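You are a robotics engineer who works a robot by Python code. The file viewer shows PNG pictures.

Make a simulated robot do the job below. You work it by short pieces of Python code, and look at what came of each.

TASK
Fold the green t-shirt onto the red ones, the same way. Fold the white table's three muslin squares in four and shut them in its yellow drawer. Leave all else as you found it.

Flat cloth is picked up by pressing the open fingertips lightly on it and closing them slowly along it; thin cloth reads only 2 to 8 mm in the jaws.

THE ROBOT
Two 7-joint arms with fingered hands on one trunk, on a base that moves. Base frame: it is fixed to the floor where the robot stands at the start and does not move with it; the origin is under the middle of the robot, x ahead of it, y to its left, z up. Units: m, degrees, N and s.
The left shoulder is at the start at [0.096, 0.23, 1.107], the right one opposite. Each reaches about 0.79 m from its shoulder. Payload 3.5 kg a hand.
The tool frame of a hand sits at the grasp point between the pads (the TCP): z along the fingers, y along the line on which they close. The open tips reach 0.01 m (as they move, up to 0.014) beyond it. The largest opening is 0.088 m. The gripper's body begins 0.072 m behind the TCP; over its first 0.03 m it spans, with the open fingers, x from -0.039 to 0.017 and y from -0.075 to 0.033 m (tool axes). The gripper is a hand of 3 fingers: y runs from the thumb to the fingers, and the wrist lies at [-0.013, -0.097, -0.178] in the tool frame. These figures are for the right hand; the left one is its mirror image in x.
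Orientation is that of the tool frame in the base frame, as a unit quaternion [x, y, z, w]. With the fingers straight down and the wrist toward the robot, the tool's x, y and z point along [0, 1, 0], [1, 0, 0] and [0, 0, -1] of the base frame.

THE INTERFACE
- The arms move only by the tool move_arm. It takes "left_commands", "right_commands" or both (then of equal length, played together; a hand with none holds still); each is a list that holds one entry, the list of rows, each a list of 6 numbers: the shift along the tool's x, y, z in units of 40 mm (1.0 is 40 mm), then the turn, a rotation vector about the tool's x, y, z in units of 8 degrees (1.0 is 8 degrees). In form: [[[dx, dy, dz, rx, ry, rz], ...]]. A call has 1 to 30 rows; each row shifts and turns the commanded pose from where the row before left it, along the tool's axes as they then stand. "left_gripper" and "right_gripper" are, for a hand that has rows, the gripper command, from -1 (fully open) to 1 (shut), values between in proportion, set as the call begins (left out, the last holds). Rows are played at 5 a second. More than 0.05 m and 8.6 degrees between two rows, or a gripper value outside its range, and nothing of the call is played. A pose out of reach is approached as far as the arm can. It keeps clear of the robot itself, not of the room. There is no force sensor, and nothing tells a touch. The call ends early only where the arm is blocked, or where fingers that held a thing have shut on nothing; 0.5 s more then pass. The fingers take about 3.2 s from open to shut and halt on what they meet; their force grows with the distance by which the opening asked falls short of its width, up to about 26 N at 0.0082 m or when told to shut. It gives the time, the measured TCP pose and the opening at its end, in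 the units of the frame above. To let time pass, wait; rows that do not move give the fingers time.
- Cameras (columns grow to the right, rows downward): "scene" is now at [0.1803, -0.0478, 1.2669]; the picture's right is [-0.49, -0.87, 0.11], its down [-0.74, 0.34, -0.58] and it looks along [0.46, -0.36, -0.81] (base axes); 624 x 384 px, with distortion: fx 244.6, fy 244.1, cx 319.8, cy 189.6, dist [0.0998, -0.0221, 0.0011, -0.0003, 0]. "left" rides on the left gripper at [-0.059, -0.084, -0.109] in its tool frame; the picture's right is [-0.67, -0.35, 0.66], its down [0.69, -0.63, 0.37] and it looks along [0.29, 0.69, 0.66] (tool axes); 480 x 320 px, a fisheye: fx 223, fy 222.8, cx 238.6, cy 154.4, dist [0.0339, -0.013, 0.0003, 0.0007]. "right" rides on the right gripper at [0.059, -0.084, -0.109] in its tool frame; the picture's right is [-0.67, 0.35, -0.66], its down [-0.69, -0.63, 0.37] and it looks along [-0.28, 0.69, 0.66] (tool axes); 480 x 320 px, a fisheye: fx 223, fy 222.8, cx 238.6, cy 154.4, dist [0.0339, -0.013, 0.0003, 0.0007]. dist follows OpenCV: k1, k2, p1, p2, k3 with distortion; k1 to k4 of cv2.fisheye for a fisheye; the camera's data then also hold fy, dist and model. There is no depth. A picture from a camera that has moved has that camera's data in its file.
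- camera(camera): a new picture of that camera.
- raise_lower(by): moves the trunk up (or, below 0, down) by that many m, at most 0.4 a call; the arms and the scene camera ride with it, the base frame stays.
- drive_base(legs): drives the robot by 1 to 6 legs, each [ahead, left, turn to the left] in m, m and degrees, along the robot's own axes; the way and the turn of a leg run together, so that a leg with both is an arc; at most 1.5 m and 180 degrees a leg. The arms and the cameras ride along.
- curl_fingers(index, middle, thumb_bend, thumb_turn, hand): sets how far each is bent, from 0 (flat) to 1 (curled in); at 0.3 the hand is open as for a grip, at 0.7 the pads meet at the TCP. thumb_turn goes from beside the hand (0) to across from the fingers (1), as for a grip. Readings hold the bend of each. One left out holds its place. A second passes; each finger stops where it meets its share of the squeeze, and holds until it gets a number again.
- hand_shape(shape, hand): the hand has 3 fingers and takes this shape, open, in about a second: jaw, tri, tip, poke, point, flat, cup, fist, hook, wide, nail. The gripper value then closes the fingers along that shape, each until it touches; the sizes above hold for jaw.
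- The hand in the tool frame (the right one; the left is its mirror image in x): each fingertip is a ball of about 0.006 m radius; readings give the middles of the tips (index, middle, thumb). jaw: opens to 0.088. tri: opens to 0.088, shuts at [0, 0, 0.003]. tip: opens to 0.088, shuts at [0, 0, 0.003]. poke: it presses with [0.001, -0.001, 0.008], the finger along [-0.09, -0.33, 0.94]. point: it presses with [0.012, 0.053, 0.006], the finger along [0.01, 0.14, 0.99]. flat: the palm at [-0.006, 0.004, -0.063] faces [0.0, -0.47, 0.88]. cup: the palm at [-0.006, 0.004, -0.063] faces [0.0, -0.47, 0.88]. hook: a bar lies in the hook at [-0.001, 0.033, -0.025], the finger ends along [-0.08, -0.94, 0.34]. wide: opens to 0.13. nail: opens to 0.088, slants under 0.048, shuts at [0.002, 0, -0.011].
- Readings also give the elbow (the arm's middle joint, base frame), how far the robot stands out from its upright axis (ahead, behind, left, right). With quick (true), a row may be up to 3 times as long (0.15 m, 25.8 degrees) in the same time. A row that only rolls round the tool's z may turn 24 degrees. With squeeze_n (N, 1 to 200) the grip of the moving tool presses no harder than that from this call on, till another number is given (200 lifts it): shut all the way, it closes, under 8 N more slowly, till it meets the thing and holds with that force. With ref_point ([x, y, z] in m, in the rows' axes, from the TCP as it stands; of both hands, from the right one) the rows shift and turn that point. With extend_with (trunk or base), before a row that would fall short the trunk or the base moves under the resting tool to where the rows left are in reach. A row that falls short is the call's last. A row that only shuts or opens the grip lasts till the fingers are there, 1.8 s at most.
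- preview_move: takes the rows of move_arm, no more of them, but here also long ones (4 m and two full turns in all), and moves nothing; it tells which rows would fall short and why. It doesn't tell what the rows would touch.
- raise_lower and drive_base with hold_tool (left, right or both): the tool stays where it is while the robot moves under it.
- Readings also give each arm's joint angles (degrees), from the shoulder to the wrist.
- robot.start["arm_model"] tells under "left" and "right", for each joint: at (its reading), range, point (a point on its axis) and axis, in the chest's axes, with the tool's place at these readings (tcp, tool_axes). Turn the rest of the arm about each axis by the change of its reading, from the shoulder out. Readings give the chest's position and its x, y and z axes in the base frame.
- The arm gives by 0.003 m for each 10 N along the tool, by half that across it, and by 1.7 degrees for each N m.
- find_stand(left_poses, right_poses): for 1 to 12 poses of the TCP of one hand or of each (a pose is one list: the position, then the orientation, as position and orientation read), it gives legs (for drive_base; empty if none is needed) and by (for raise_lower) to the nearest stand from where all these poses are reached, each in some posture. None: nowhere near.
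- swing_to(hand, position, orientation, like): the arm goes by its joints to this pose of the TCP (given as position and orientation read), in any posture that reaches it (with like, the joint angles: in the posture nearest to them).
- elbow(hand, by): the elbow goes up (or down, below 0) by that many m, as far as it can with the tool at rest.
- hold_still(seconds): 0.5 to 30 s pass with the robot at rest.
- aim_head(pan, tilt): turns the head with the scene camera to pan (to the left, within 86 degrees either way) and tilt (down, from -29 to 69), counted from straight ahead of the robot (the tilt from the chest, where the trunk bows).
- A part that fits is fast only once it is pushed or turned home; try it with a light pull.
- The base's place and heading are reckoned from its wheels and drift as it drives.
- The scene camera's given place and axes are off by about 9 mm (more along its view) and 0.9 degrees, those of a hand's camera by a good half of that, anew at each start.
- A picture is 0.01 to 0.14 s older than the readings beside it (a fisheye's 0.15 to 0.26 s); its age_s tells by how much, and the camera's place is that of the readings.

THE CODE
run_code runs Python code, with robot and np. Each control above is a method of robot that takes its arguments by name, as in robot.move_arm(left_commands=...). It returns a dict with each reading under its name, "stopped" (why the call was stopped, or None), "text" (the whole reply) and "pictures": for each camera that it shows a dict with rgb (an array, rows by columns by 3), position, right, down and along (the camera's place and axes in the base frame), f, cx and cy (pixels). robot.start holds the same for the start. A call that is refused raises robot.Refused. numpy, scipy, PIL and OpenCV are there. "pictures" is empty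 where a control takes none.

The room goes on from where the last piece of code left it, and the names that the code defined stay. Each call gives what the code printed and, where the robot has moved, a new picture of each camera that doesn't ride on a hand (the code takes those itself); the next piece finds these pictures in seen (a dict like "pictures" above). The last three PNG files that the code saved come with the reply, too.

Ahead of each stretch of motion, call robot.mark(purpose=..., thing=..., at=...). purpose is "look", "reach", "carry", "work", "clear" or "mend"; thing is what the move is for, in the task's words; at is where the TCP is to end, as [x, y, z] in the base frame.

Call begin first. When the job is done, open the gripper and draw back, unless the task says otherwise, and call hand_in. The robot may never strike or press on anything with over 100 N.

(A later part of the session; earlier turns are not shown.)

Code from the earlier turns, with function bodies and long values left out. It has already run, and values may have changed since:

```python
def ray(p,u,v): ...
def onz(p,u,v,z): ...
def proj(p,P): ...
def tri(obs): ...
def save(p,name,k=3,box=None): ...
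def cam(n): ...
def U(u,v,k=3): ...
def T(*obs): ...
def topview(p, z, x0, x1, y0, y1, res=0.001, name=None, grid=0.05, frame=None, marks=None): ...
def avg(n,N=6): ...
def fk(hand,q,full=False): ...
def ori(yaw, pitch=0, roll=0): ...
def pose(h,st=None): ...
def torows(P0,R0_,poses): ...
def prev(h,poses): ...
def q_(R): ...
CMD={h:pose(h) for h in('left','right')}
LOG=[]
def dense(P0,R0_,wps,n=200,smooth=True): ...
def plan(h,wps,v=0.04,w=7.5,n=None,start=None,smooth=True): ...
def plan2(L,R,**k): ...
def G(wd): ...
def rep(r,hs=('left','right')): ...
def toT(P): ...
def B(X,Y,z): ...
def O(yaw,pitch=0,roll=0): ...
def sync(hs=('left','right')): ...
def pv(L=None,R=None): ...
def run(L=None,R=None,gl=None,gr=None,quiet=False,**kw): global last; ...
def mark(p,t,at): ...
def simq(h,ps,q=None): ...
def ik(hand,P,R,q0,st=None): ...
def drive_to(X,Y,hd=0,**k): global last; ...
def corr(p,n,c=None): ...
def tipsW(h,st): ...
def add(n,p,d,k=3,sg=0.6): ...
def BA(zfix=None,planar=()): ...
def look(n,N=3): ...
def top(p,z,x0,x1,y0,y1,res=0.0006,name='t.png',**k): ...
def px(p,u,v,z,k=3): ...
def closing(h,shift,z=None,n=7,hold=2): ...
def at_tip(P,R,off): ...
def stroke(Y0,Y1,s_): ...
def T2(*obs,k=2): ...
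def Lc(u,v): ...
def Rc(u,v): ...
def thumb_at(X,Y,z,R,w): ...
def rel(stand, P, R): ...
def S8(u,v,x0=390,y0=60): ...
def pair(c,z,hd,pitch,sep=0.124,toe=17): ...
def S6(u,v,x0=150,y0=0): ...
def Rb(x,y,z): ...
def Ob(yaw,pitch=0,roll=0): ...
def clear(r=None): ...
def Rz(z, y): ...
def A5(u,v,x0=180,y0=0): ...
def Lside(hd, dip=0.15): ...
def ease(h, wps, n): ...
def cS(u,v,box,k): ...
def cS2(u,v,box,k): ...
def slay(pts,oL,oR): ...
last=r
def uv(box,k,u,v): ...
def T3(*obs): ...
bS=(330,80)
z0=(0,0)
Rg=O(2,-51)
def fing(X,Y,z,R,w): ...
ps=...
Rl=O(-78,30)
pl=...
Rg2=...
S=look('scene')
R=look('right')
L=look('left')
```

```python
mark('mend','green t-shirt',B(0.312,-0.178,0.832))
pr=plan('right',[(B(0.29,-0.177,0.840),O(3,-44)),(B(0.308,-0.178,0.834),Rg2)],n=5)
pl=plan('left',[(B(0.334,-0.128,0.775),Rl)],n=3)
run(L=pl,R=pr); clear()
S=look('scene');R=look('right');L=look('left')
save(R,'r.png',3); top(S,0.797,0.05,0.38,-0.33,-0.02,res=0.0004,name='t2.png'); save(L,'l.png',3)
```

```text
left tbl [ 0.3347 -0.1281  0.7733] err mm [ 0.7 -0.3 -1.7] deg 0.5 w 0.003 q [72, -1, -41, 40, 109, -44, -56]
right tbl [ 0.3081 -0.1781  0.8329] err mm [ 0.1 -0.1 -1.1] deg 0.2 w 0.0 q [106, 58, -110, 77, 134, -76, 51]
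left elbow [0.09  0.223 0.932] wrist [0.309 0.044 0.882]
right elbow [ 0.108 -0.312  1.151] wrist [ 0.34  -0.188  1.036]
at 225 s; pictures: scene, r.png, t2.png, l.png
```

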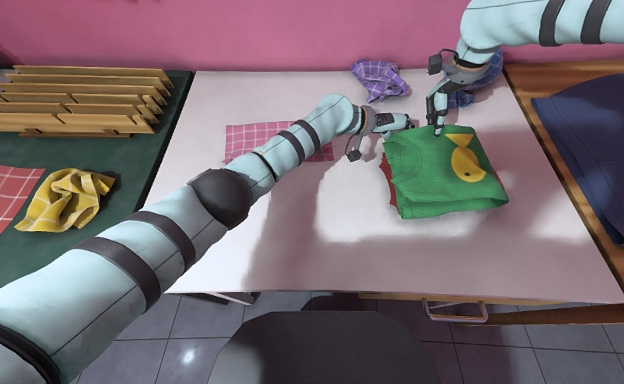

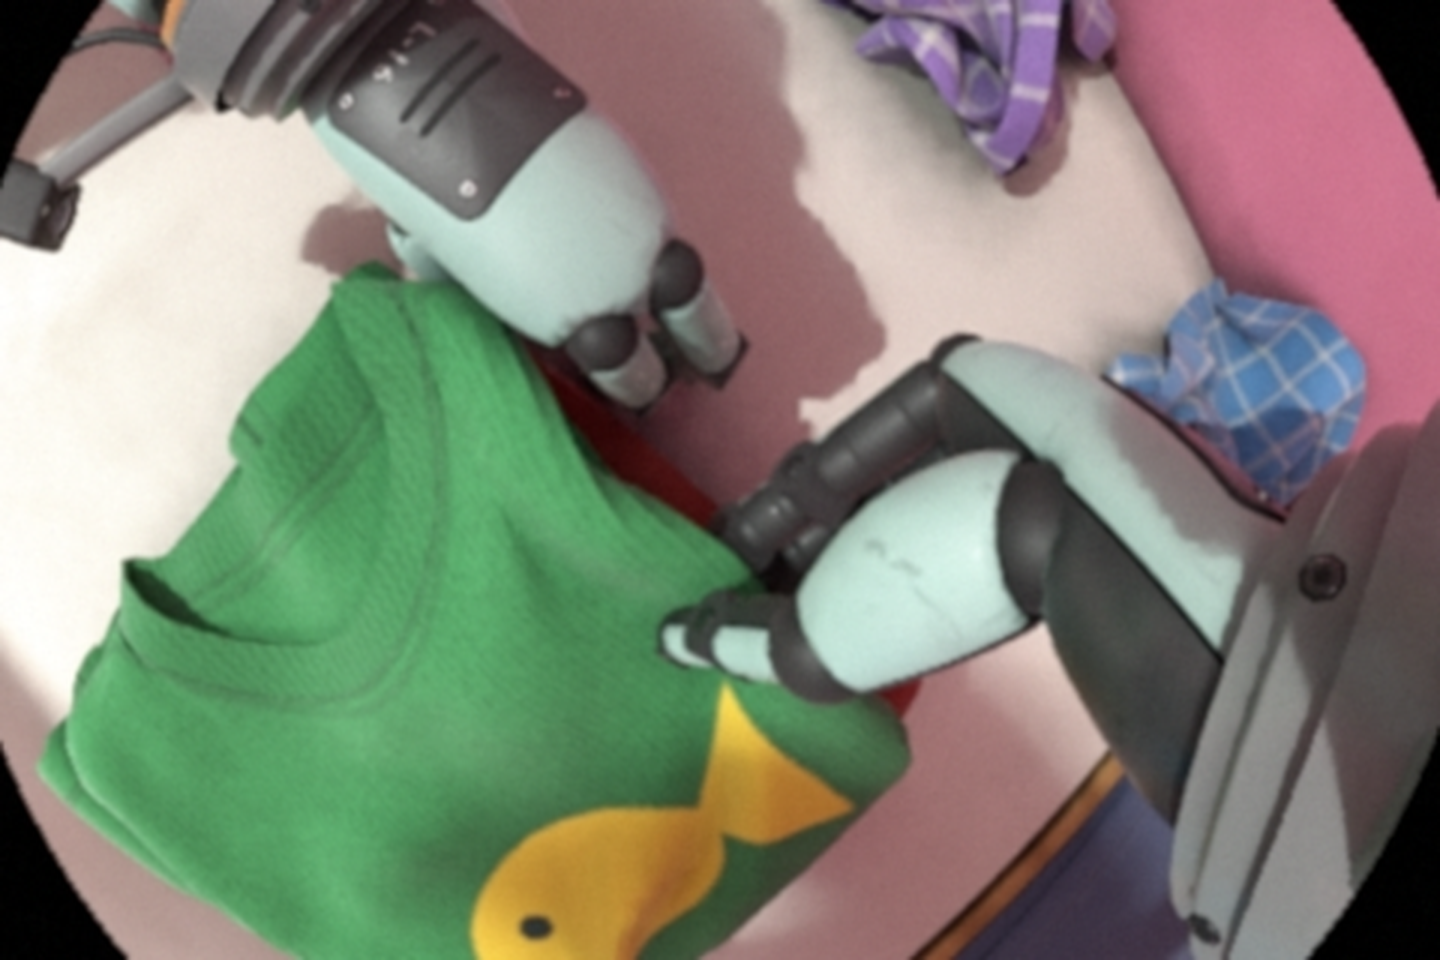

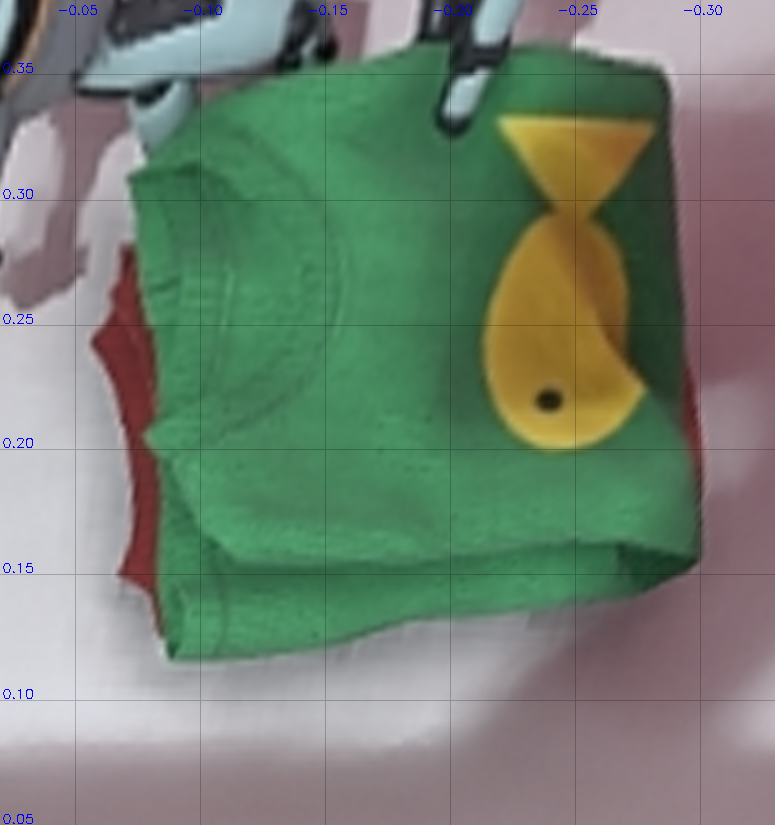

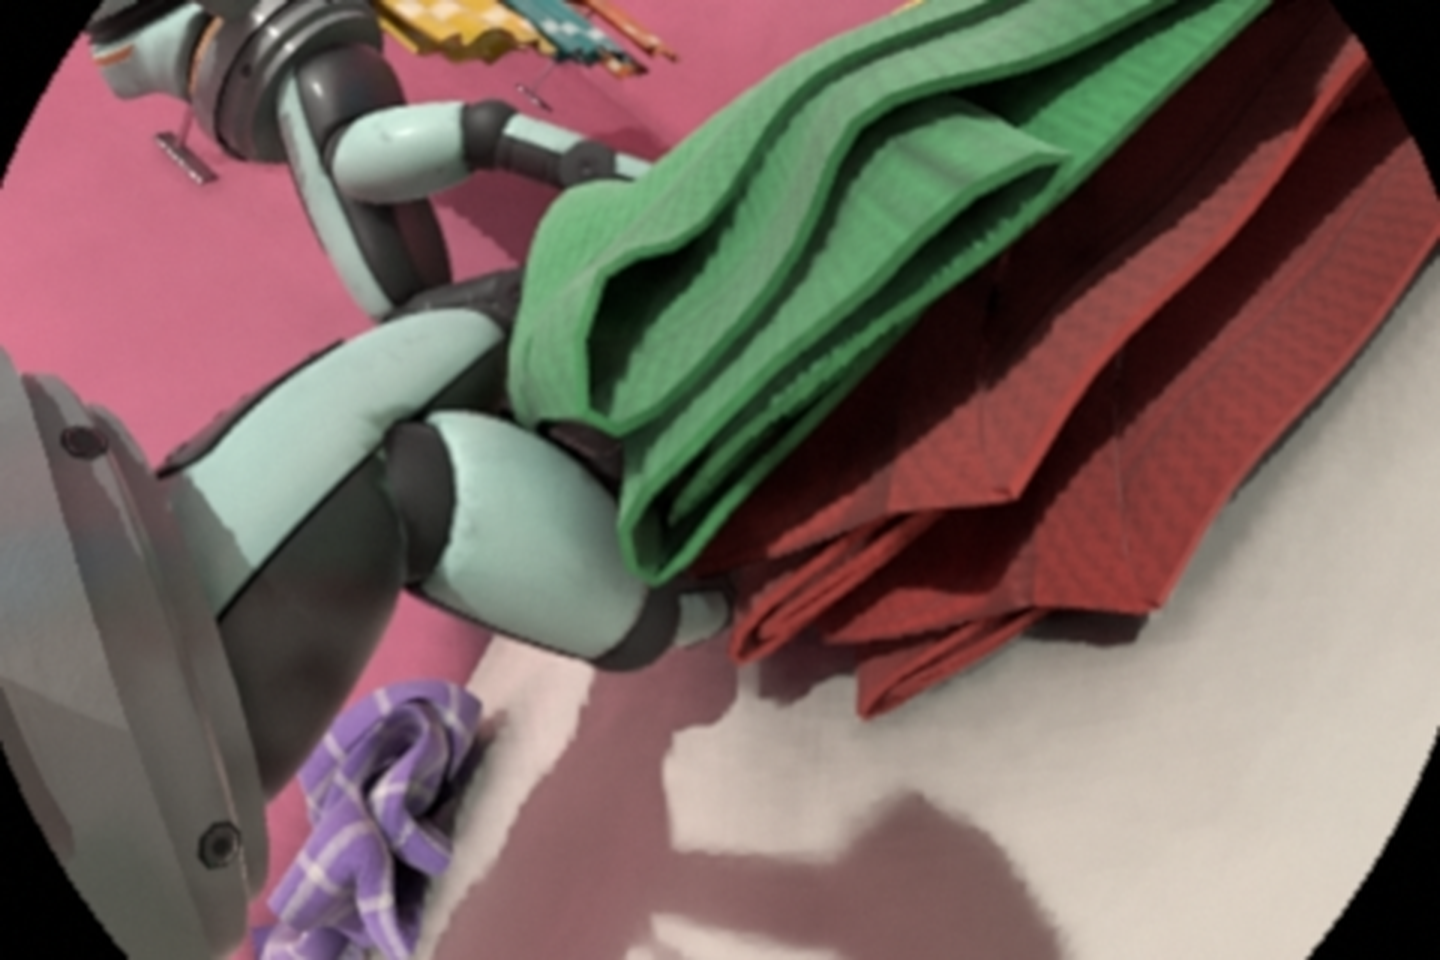

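```python
mark('clear','green t-shirt',B(0.36,-0.178,0.87))
pr=plan('right',[(B(0.314,-0.178,0.824),Rg2)],n=2)
run(R=pr,quiet=True)
P,_=CMD['right']
pr=plan('right',[(B(0.317,-0.178,0.828),Rg2)],n=3)+plan('right',[(B(0.345,-0.178,0.836),Rg2),(B(0.36,-0.178,0.87),O(4,-28))],start=(B(0.317,-0.178,0.828),Rg2),n=5)
pl=plan('left',[(B(0.355,-0.11,0.80),Rl),(B(0.345,-0.03,0.875),O(-68,25)),(B(0.27,0.18,0.91),O(-50,15))],n=8)
print(pv(L=pl,R=pr))
run(L=pl,R=pr,gr=G(0.06)); clear()
S=look('scene');R=look('right');L=look('left')
save(R,'r.png',3); top(S,0.81,0.05,0.38,-0.33,-0.02,res=0.0004,name='t2.png'); save(S,'s.png',5,box=(330,80,560,280))
```

```text
every row is in reach
True
left tbl [0.2703 0.18   0.9094] err mm [ 0.3 -0.  -0.6] deg 0.2 w 0.0052 q [64, 67, -48, 119, 81, -52, 32]
right tbl [ 0.3603 -0.1785  0.8698] err mm [ 0.1 -0.6 -0.2] deg 0.4 w 0.0585 q [109, 57, -108, 72, 130, -73, 48]
left elbow [0.033 0.537 1.035] wrist [0.188 0.296 1.058]
right elbow [ 0.109 -0.302  1.164] wrist [ 0.358 -0.19   1.076]
at 228 s; pictures: scene, r.png, t2.png, s.png
```

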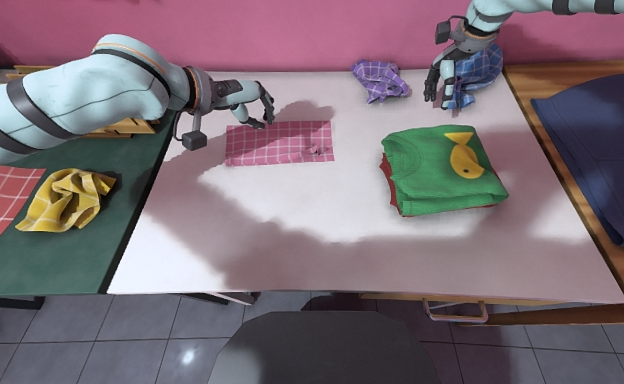

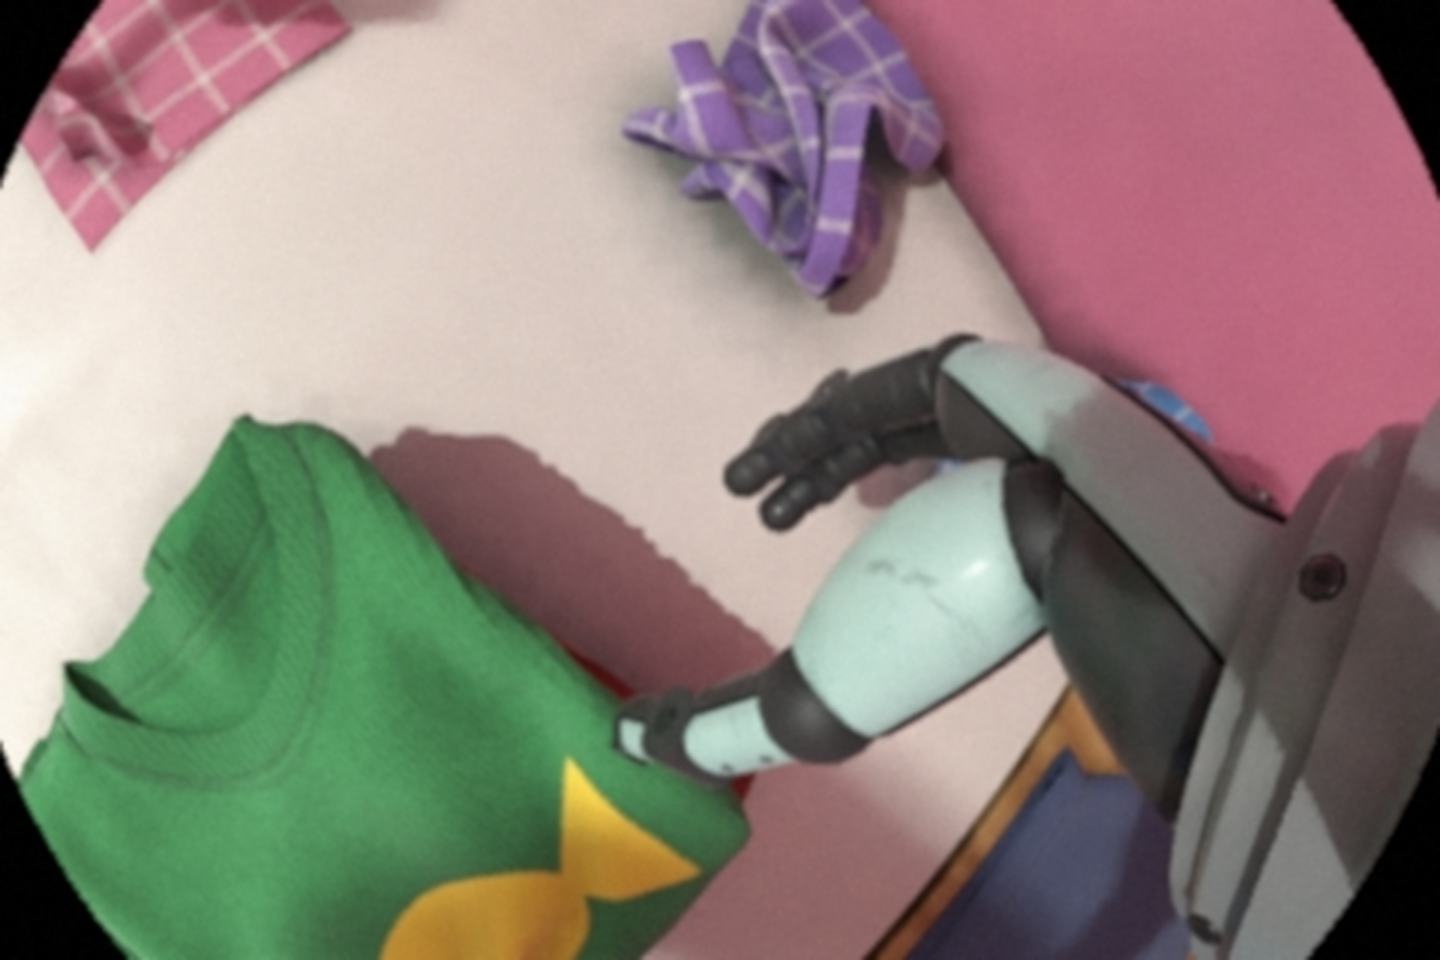

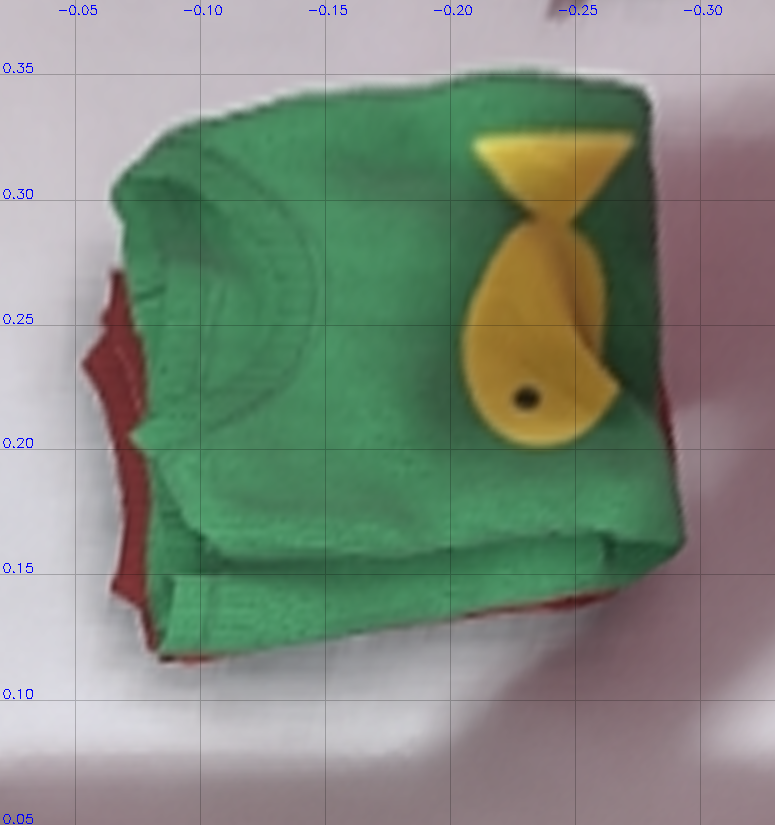

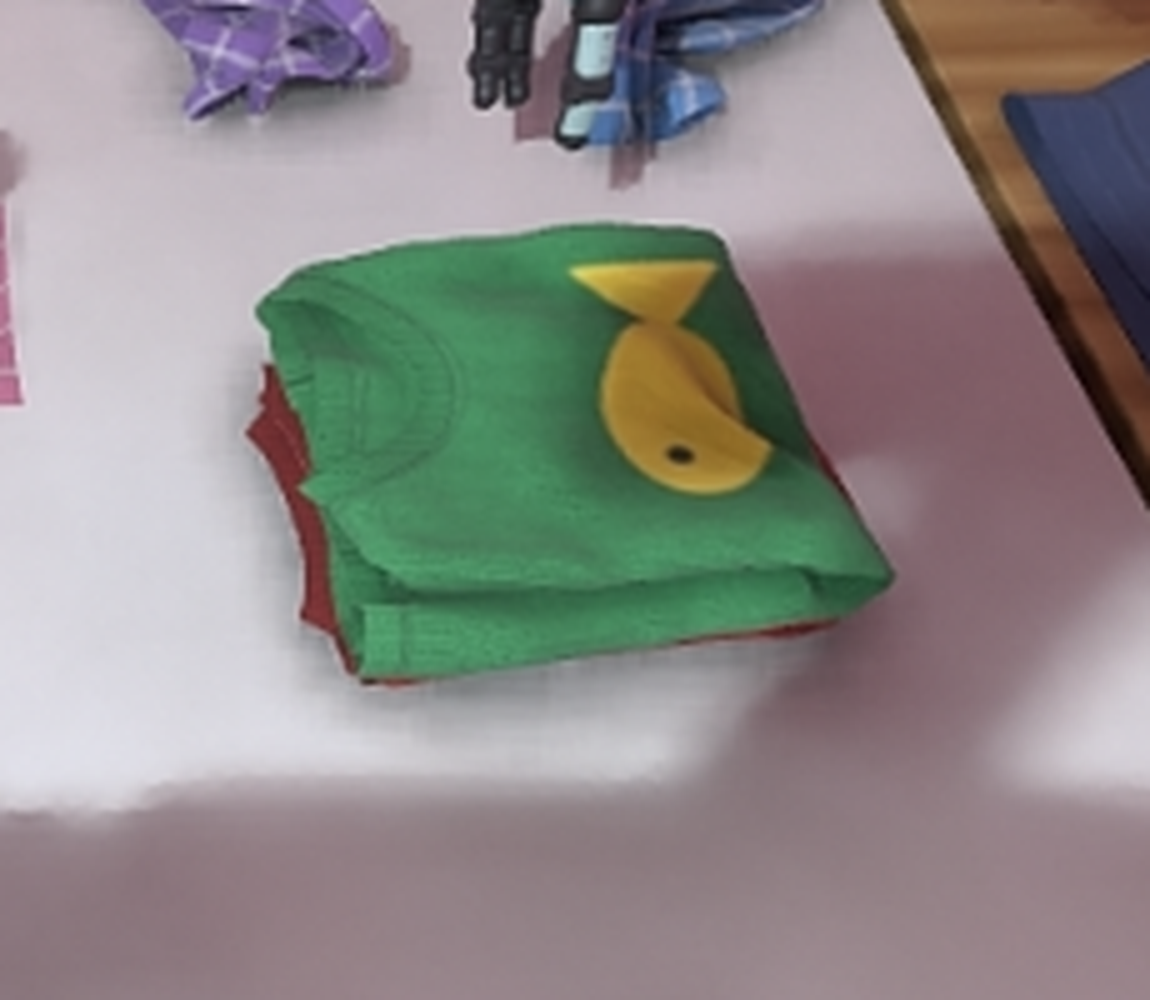

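```python
mark('mend','red t-shirts',B(0.165,-0.165,0.815))
Ra=O(15,0);Rb_=O(13,0)
p1=plan('right',[(B(0.29,-0.178,0.875),O(10,-12)),(B(0.245,-0.178,0.845),Ra),(B(0.243,-0.178,0.8145),Ra)],v=0.028)
p2=plan('right',[(B(0.203,-0.171,0.8145),O(14,0))],start=p1[-1],v=0.014)
print(pv(R=p1+p2+plan('right',[(B(0.16,-0.165,0.8145),Rb_)],start=p2[-1],v=0.014)))
simq('right',p1+p2)
run(R=p1+p2); clear()
S=look('scene');R=look('right')
save(R,'r.png',3); top(S,0.797,-0.03,0.35,-0.33,-0.02,res=0.0005,name='t2.png')
```

```text
every row is in reach
True
right [  92.   87. -105.  133.   47.  -53.   96.] 0.0 [ 0.57 -0.67  1.14]
right tbl [ 0.205  -0.1707  0.8194] err mm [ 2.  -0.3  4.9] deg 0.5 w 0.0659 q [97, 87, -109, 134, 46, -51, 98]
left elbow [0.032 0.537 1.035] wrist [0.188 0.297 1.058]
right elbow [-0.004 -0.419  1.154] wrist [ 0.111 -0.206  0.999]
at 231 s; pictures: scene, r.png, t2.png
```

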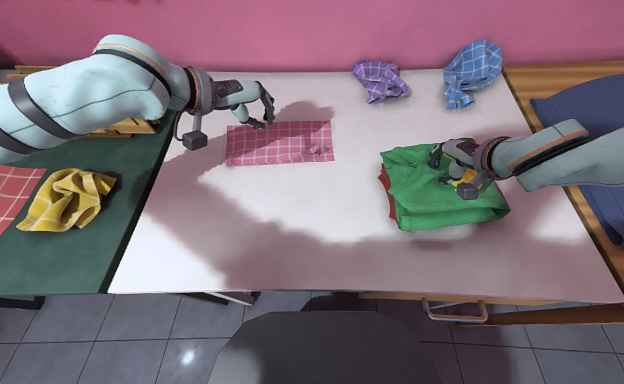

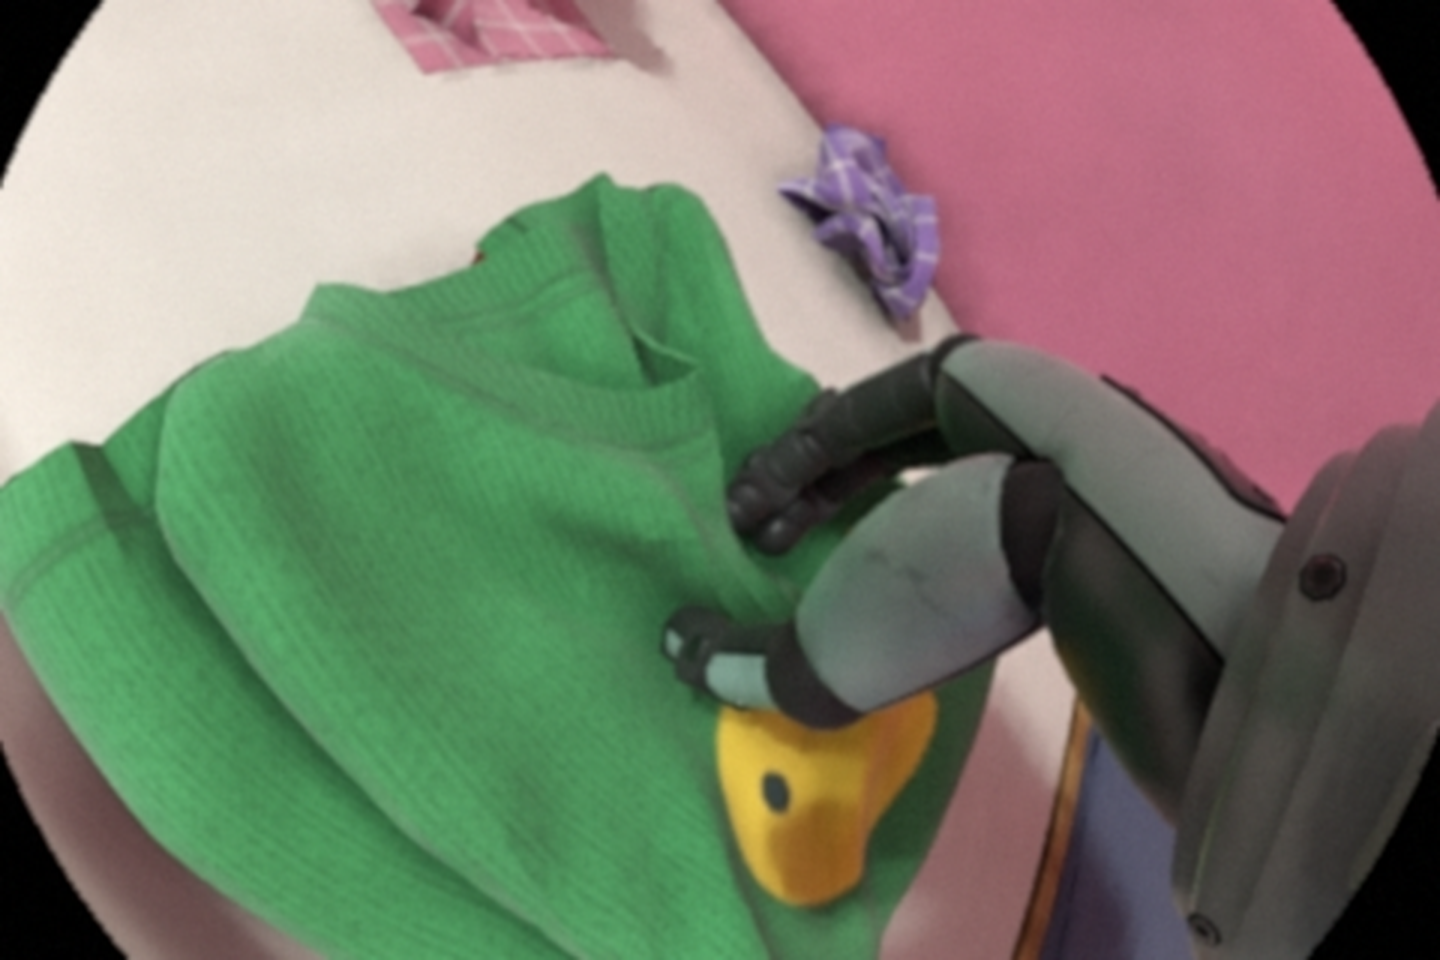

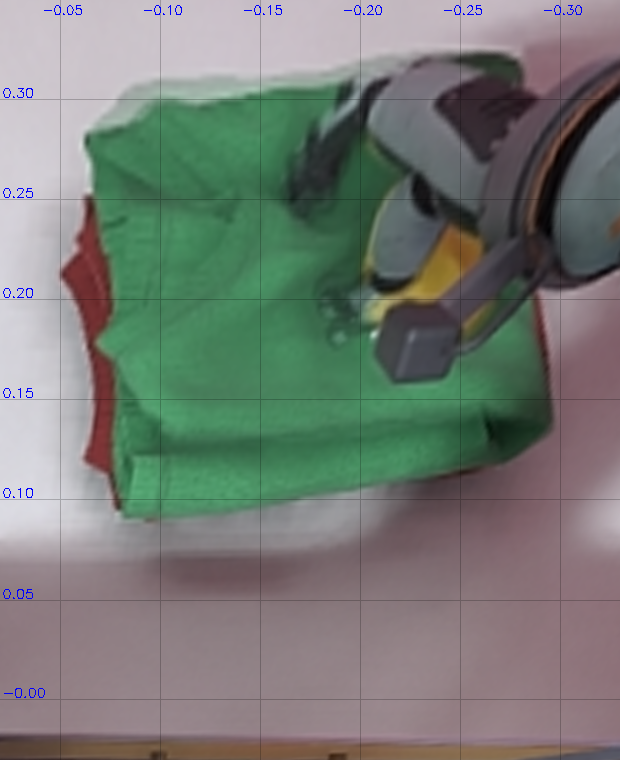

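```python
S=look('scene');R=look('right')
save(R,'r.png',3); top(S,0.797,-0.03,0.35,-0.33,-0.02,res=0.0005,name='t2.png'); print(last['text'])
```

```text
clock: 230.5
left_position: [0.9831, -0.158, 0.9094]
left_orientation: [0.967, 0.219, 0.03, 0.127]
left_width: 0.0052
left_shape: jaw
left_bend: [0.68, 0.68, 0.67, 1.0]
left_fingertips: [[-0.0052, 0.0083, 0.0045], [0.0087, 0.0085, 0.0027], [0.0002, -0.009, 0.0015]]
left_joint angles: [64.3, 66.8, -48.6, 118.9, 81.2, -52.3, 31.8]
left_elbow: [0.839, 0.245, 1.036]
right_position: [0.8335, -0.4821, 0.8194]
right_orientation: [0.709, 0.705, 0.004, 0.002]
right_width: 0.0659
right_shape: jaw
right_bend: [0.41, 0.41, 0.4, 0.99]
right_fingertips: [[0.0053, 0.039, 0.004], [-0.0094, 0.0383, 0.0025], [-0.0002, -0.0355, 0.0035]]
right_joint angles: [97.0, 86.6, -109.3, 133.7, 46.2, -51.4, 97.8]
right_elbow: [0.568, -0.673, 1.153]
right joints allow a turn about the tool's z of: [60.0, -30.0]
trunk travel left (down, up): [-0.167, 0.287]
robot x, y, heading: [0.4491, -0.1363, -13.9]
stands out: [0.56, 0.26, 0.53, 0.57]
chest position: [0.4865, -0.1455, 1.0873]
chest axes: [[0.9471, -0.2355, -0.2178], [0.2413, 0.9705, -0.0004], [0.2115, -0.0522, 0.976]]
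head pan, tilt: [0.1, 48.0]
at 231 s; pictures: r.png, t2.png
```

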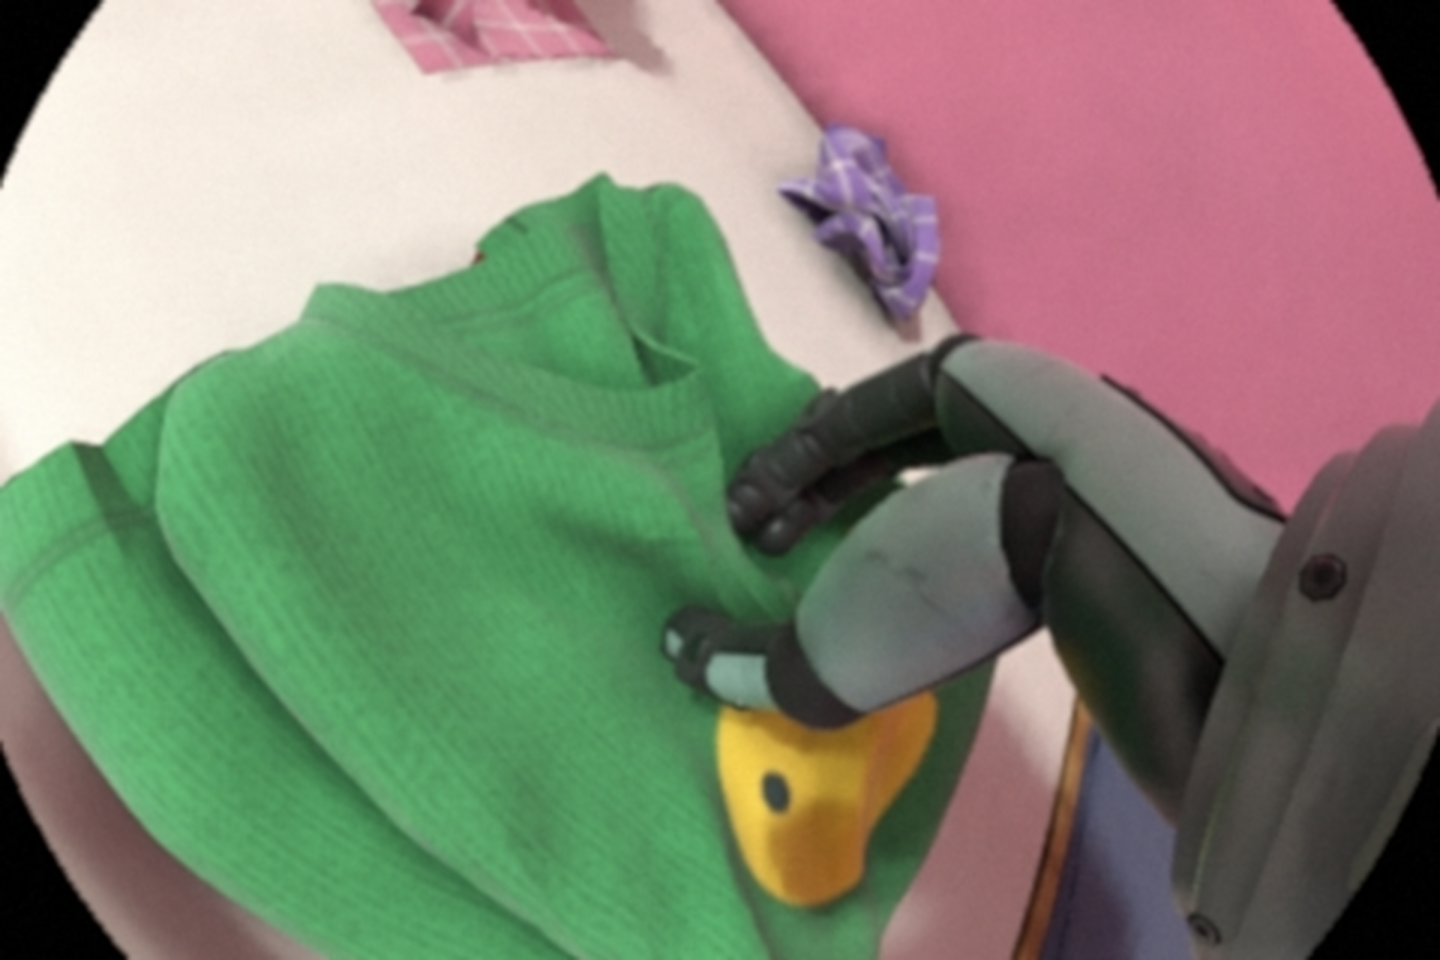

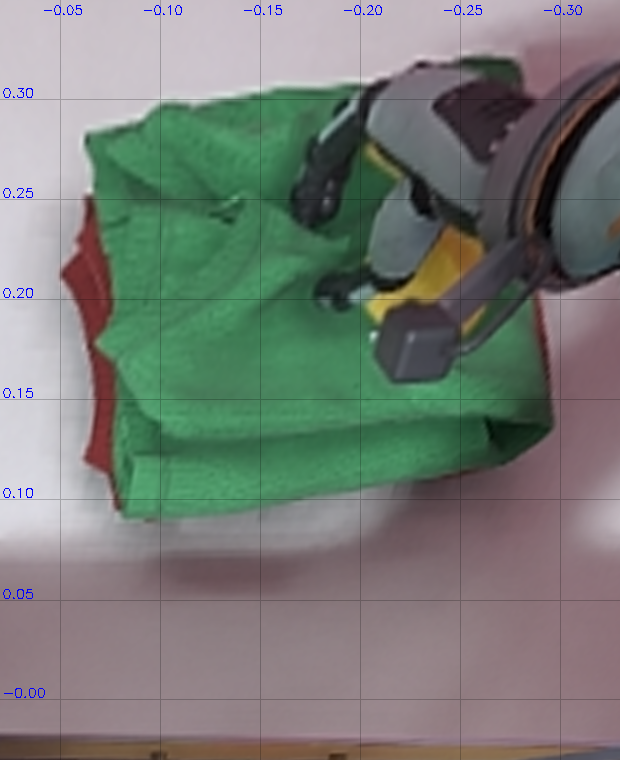

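```python
r=robot.camera(camera='right'); print(r['text'])
print([ (l['clock'],l.get('right_width')) for l in LOG[-4:]])
```

```text
taken
[(224.6, 0.0), (225.4, 0.0), (228.2, 0.0585), (230.5, 0.0659)]
at 231 s; pictures: none, as the robot has not moved
```

```python
r=robot.preview_move(right_commands=[[[0,0,0,0,0,0]]]); print(r['text']); print({k:v for k,v in r.items() if k not in('text','pictures')})
```

```text
every row is in reach
right fingertips at the last pose, as now bent (base frame): [[0.852, -0.478, 0.811], [0.857, -0.492, 0.811], [0.818, -0.481, 0.813]]
{'stopped': None, 'every row is in reach': '', 'right fingertips at the last pose, as now bent (base frame)': [[0.852, -0.478, 0.811], [0.857, -0.492, 0.811], [0.818, -0.481, 0.813]]}
at 231 s; pictures: scene
```

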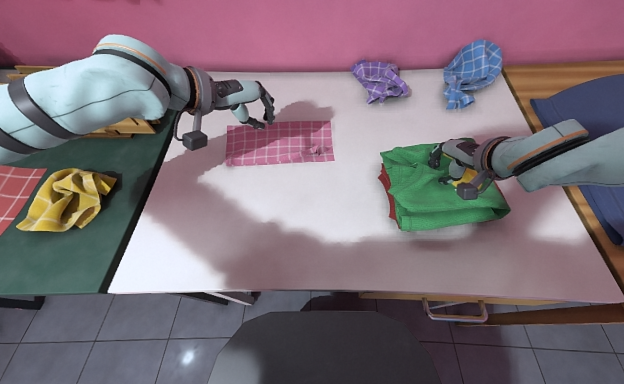

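```python
P,Rr=CMD['right']
ps=[(P+[0,0,0.004],Rr),(P+[0,0,0.007],Rr)]+[(P+[0,0,0.008],Rr)]*6
run(R=ps,gr=G(0.066)); print(last['right_fingertips'])
S=look('scene',2);R=look('right',2)
save(R,'r.png',3); top(S,0.797,-0.03,0.35,-0.33,-0.02,res=0.0005,name='t2.png')
```

```text
right tbl [ 0.2036 -0.1714  0.8221] err mm [ 0.4 -0.6 -0.4] deg 0.4 w 0.0625 q [98, 87, -109, 134, 48, -51, 96]
[[0.0062, 0.0338, 0.0041], [-0.0086, 0.0341, 0.0038], [-0.0002, -0.0338, 0.0028]]
at 234 s; pictures: scene, r.png, t2.png
```

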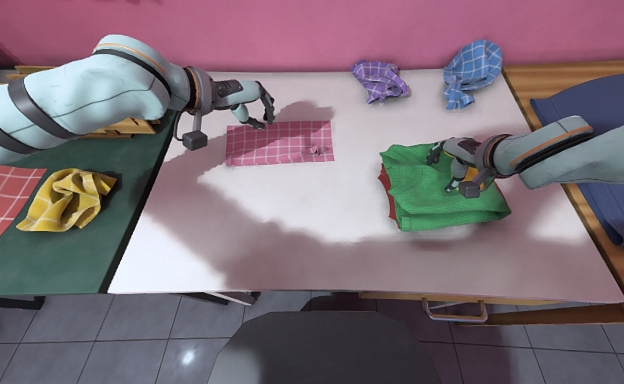

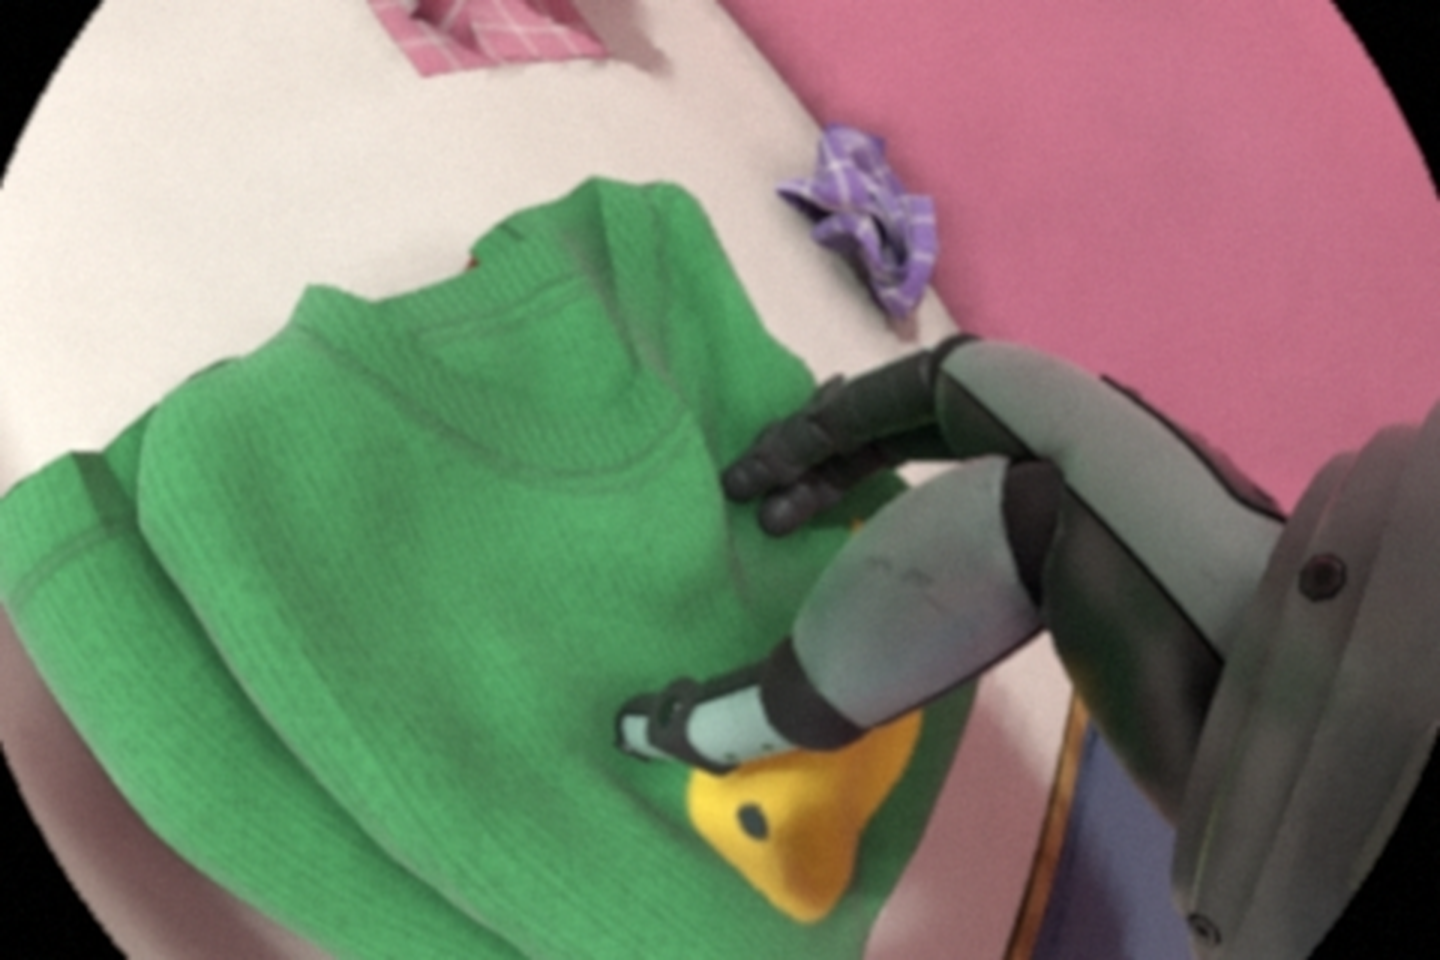

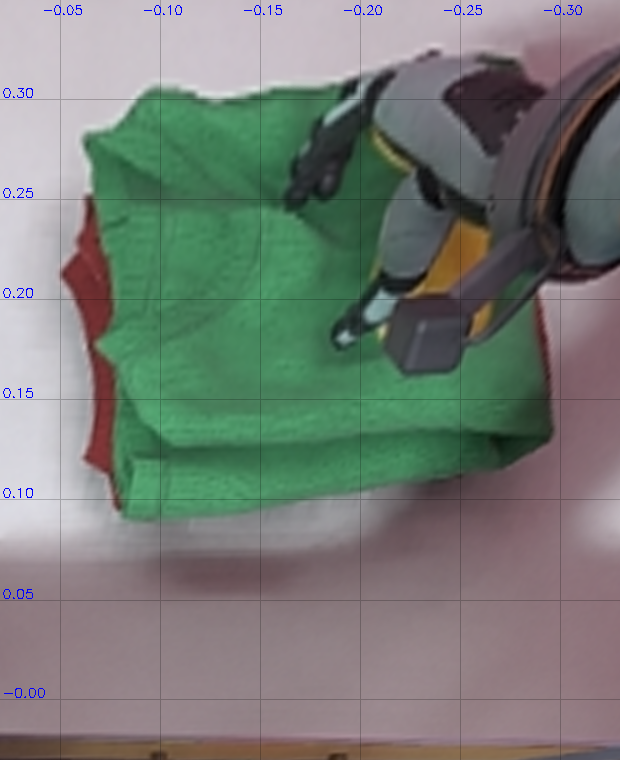

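```python
ps=plan('right',[(B(0.182,-0.167,0.8215),O(13,0))],n=3)
run(R=ps); print(last['right_fingertips'])
S=look('scene',2);R=look('right',2)
save(R,'r.png',3); top(S,0.797,-0.03,0.35,-0.33,-0.02,res=0.0005,name='t2.png')
```

```text
right tbl [ 0.1831 -0.1679  0.8216] err mm [ 0.9 -1.1  0.1] deg 0.2 w 0.0573 q [96, 88, -109, 138, 46, -56, 101]
[[0.0052, 0.0354, 0.0036], [-0.0086, 0.0341, 0.0038], [-0.0002, -0.035, 0.0024]]
at 236 s; pictures: scene, r.png, t2.png
```

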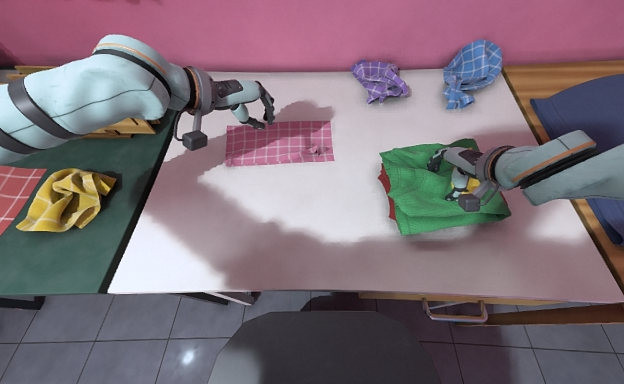

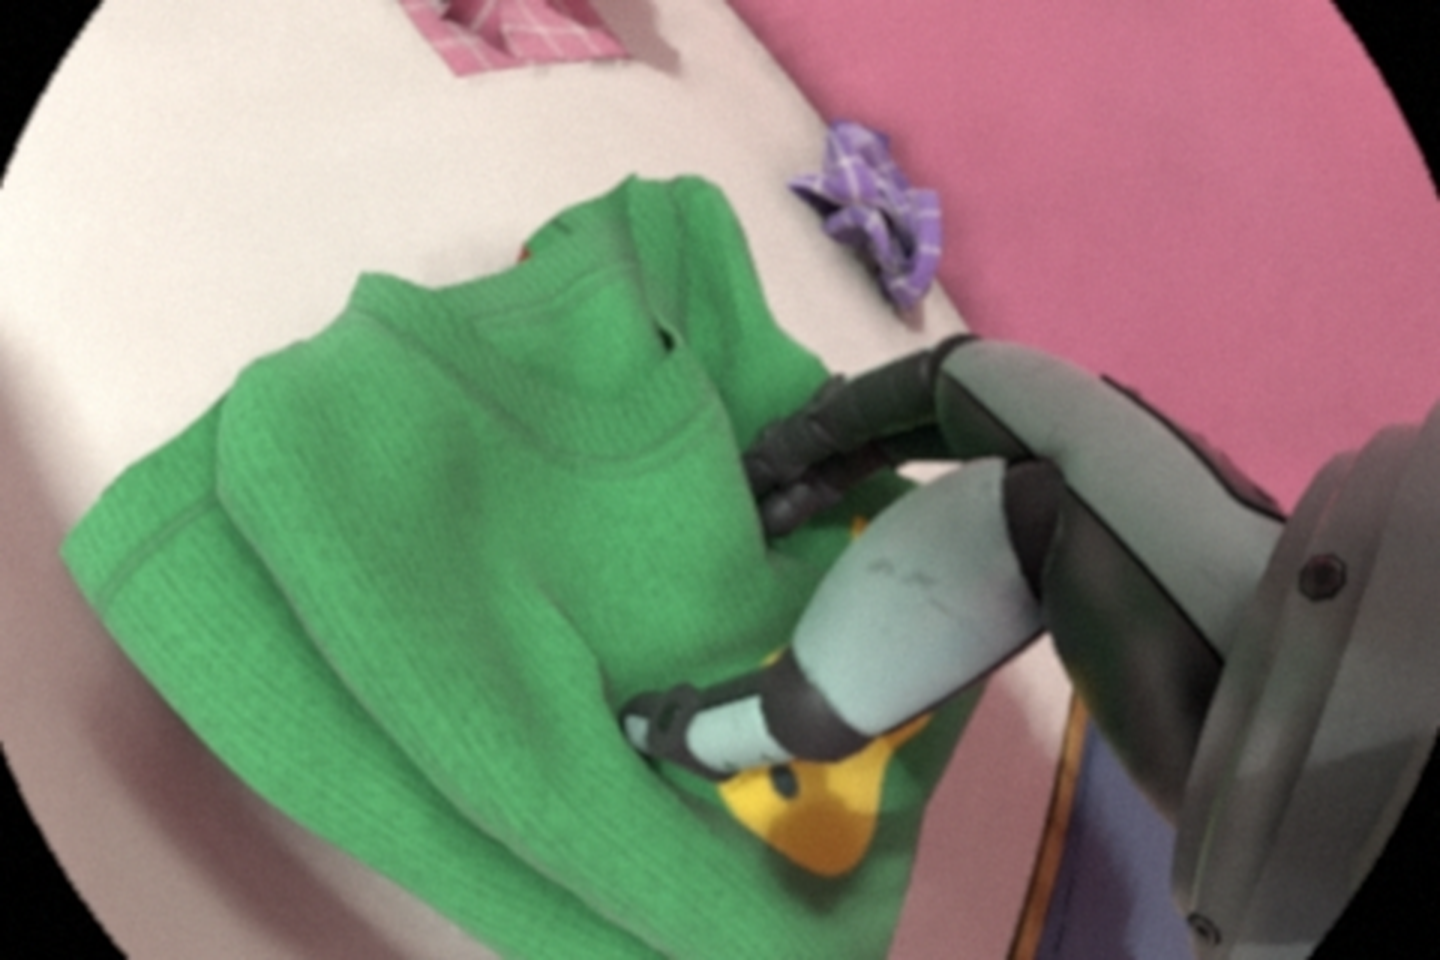

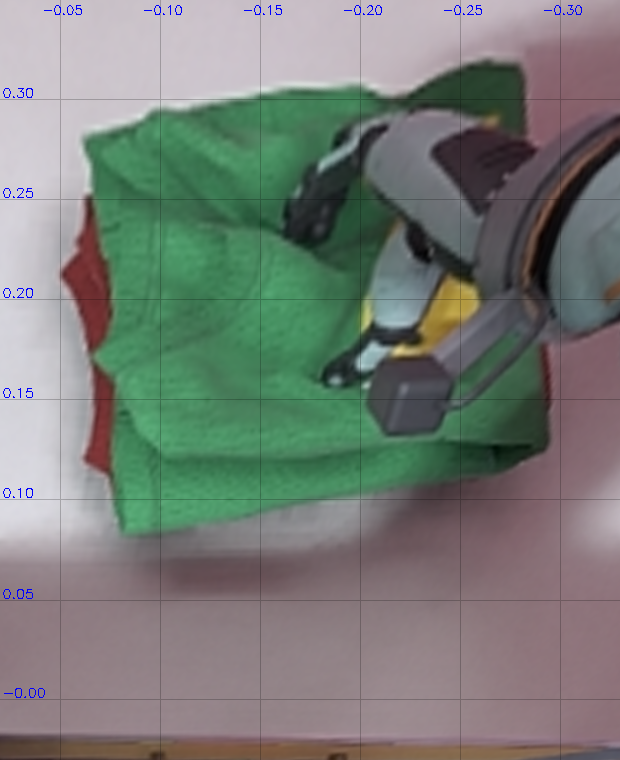

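```python
mark('mend','red t-shirts',B(0.247,-0.175,0.776))
p1=plan('right',[(B(0.208,-0.171,0.8225),O(13,0)),(B(0.235,-0.175,0.836),O(12,-4))],v=0.016)
Rp=O(7,-33)
p2=plan('right',[(B(0.275,-0.18,0.862),O(10,-14)),(B(0.325,-0.186,0.84),Rp),(B(0.325,-0.186,0.79),Rp),(B(0.315,-0.185,0.7765),Rp)],start=p1[-1],v=0.024)
print(len(p1),len(p2),pv(R=p1+p2+plan('right',[(B(0.247,-0.175,0.776),Rp)],start=p2[-1],v=0.016)))
run(R=p1+p2[:2],quiet=True)
run(R=p2[2:],gr=G(0.003)); clear()
S=look('scene',2);R=look('right',2)
save(R,'r.png',3); top(S,0.797,-0.03,0.35,-0.33,-0.02,res=0.0005,name='t2.png')
```

```text
every row is in reach
4 8 True
right tbl [ 0.3174 -0.1843  0.7769] err mm [2.5 0.1 0.4] deg 0.2 w 0.0337 q [101, 56, -112, 76, 125, -63, 45]
left elbow [0.033 0.538 1.035] wrist [0.188 0.297 1.058]
right elbow [ 0.112 -0.307  1.127] wrist [ 0.333 -0.194  0.982]
at 241 s; pictures: scene, r.png, t2.png
```

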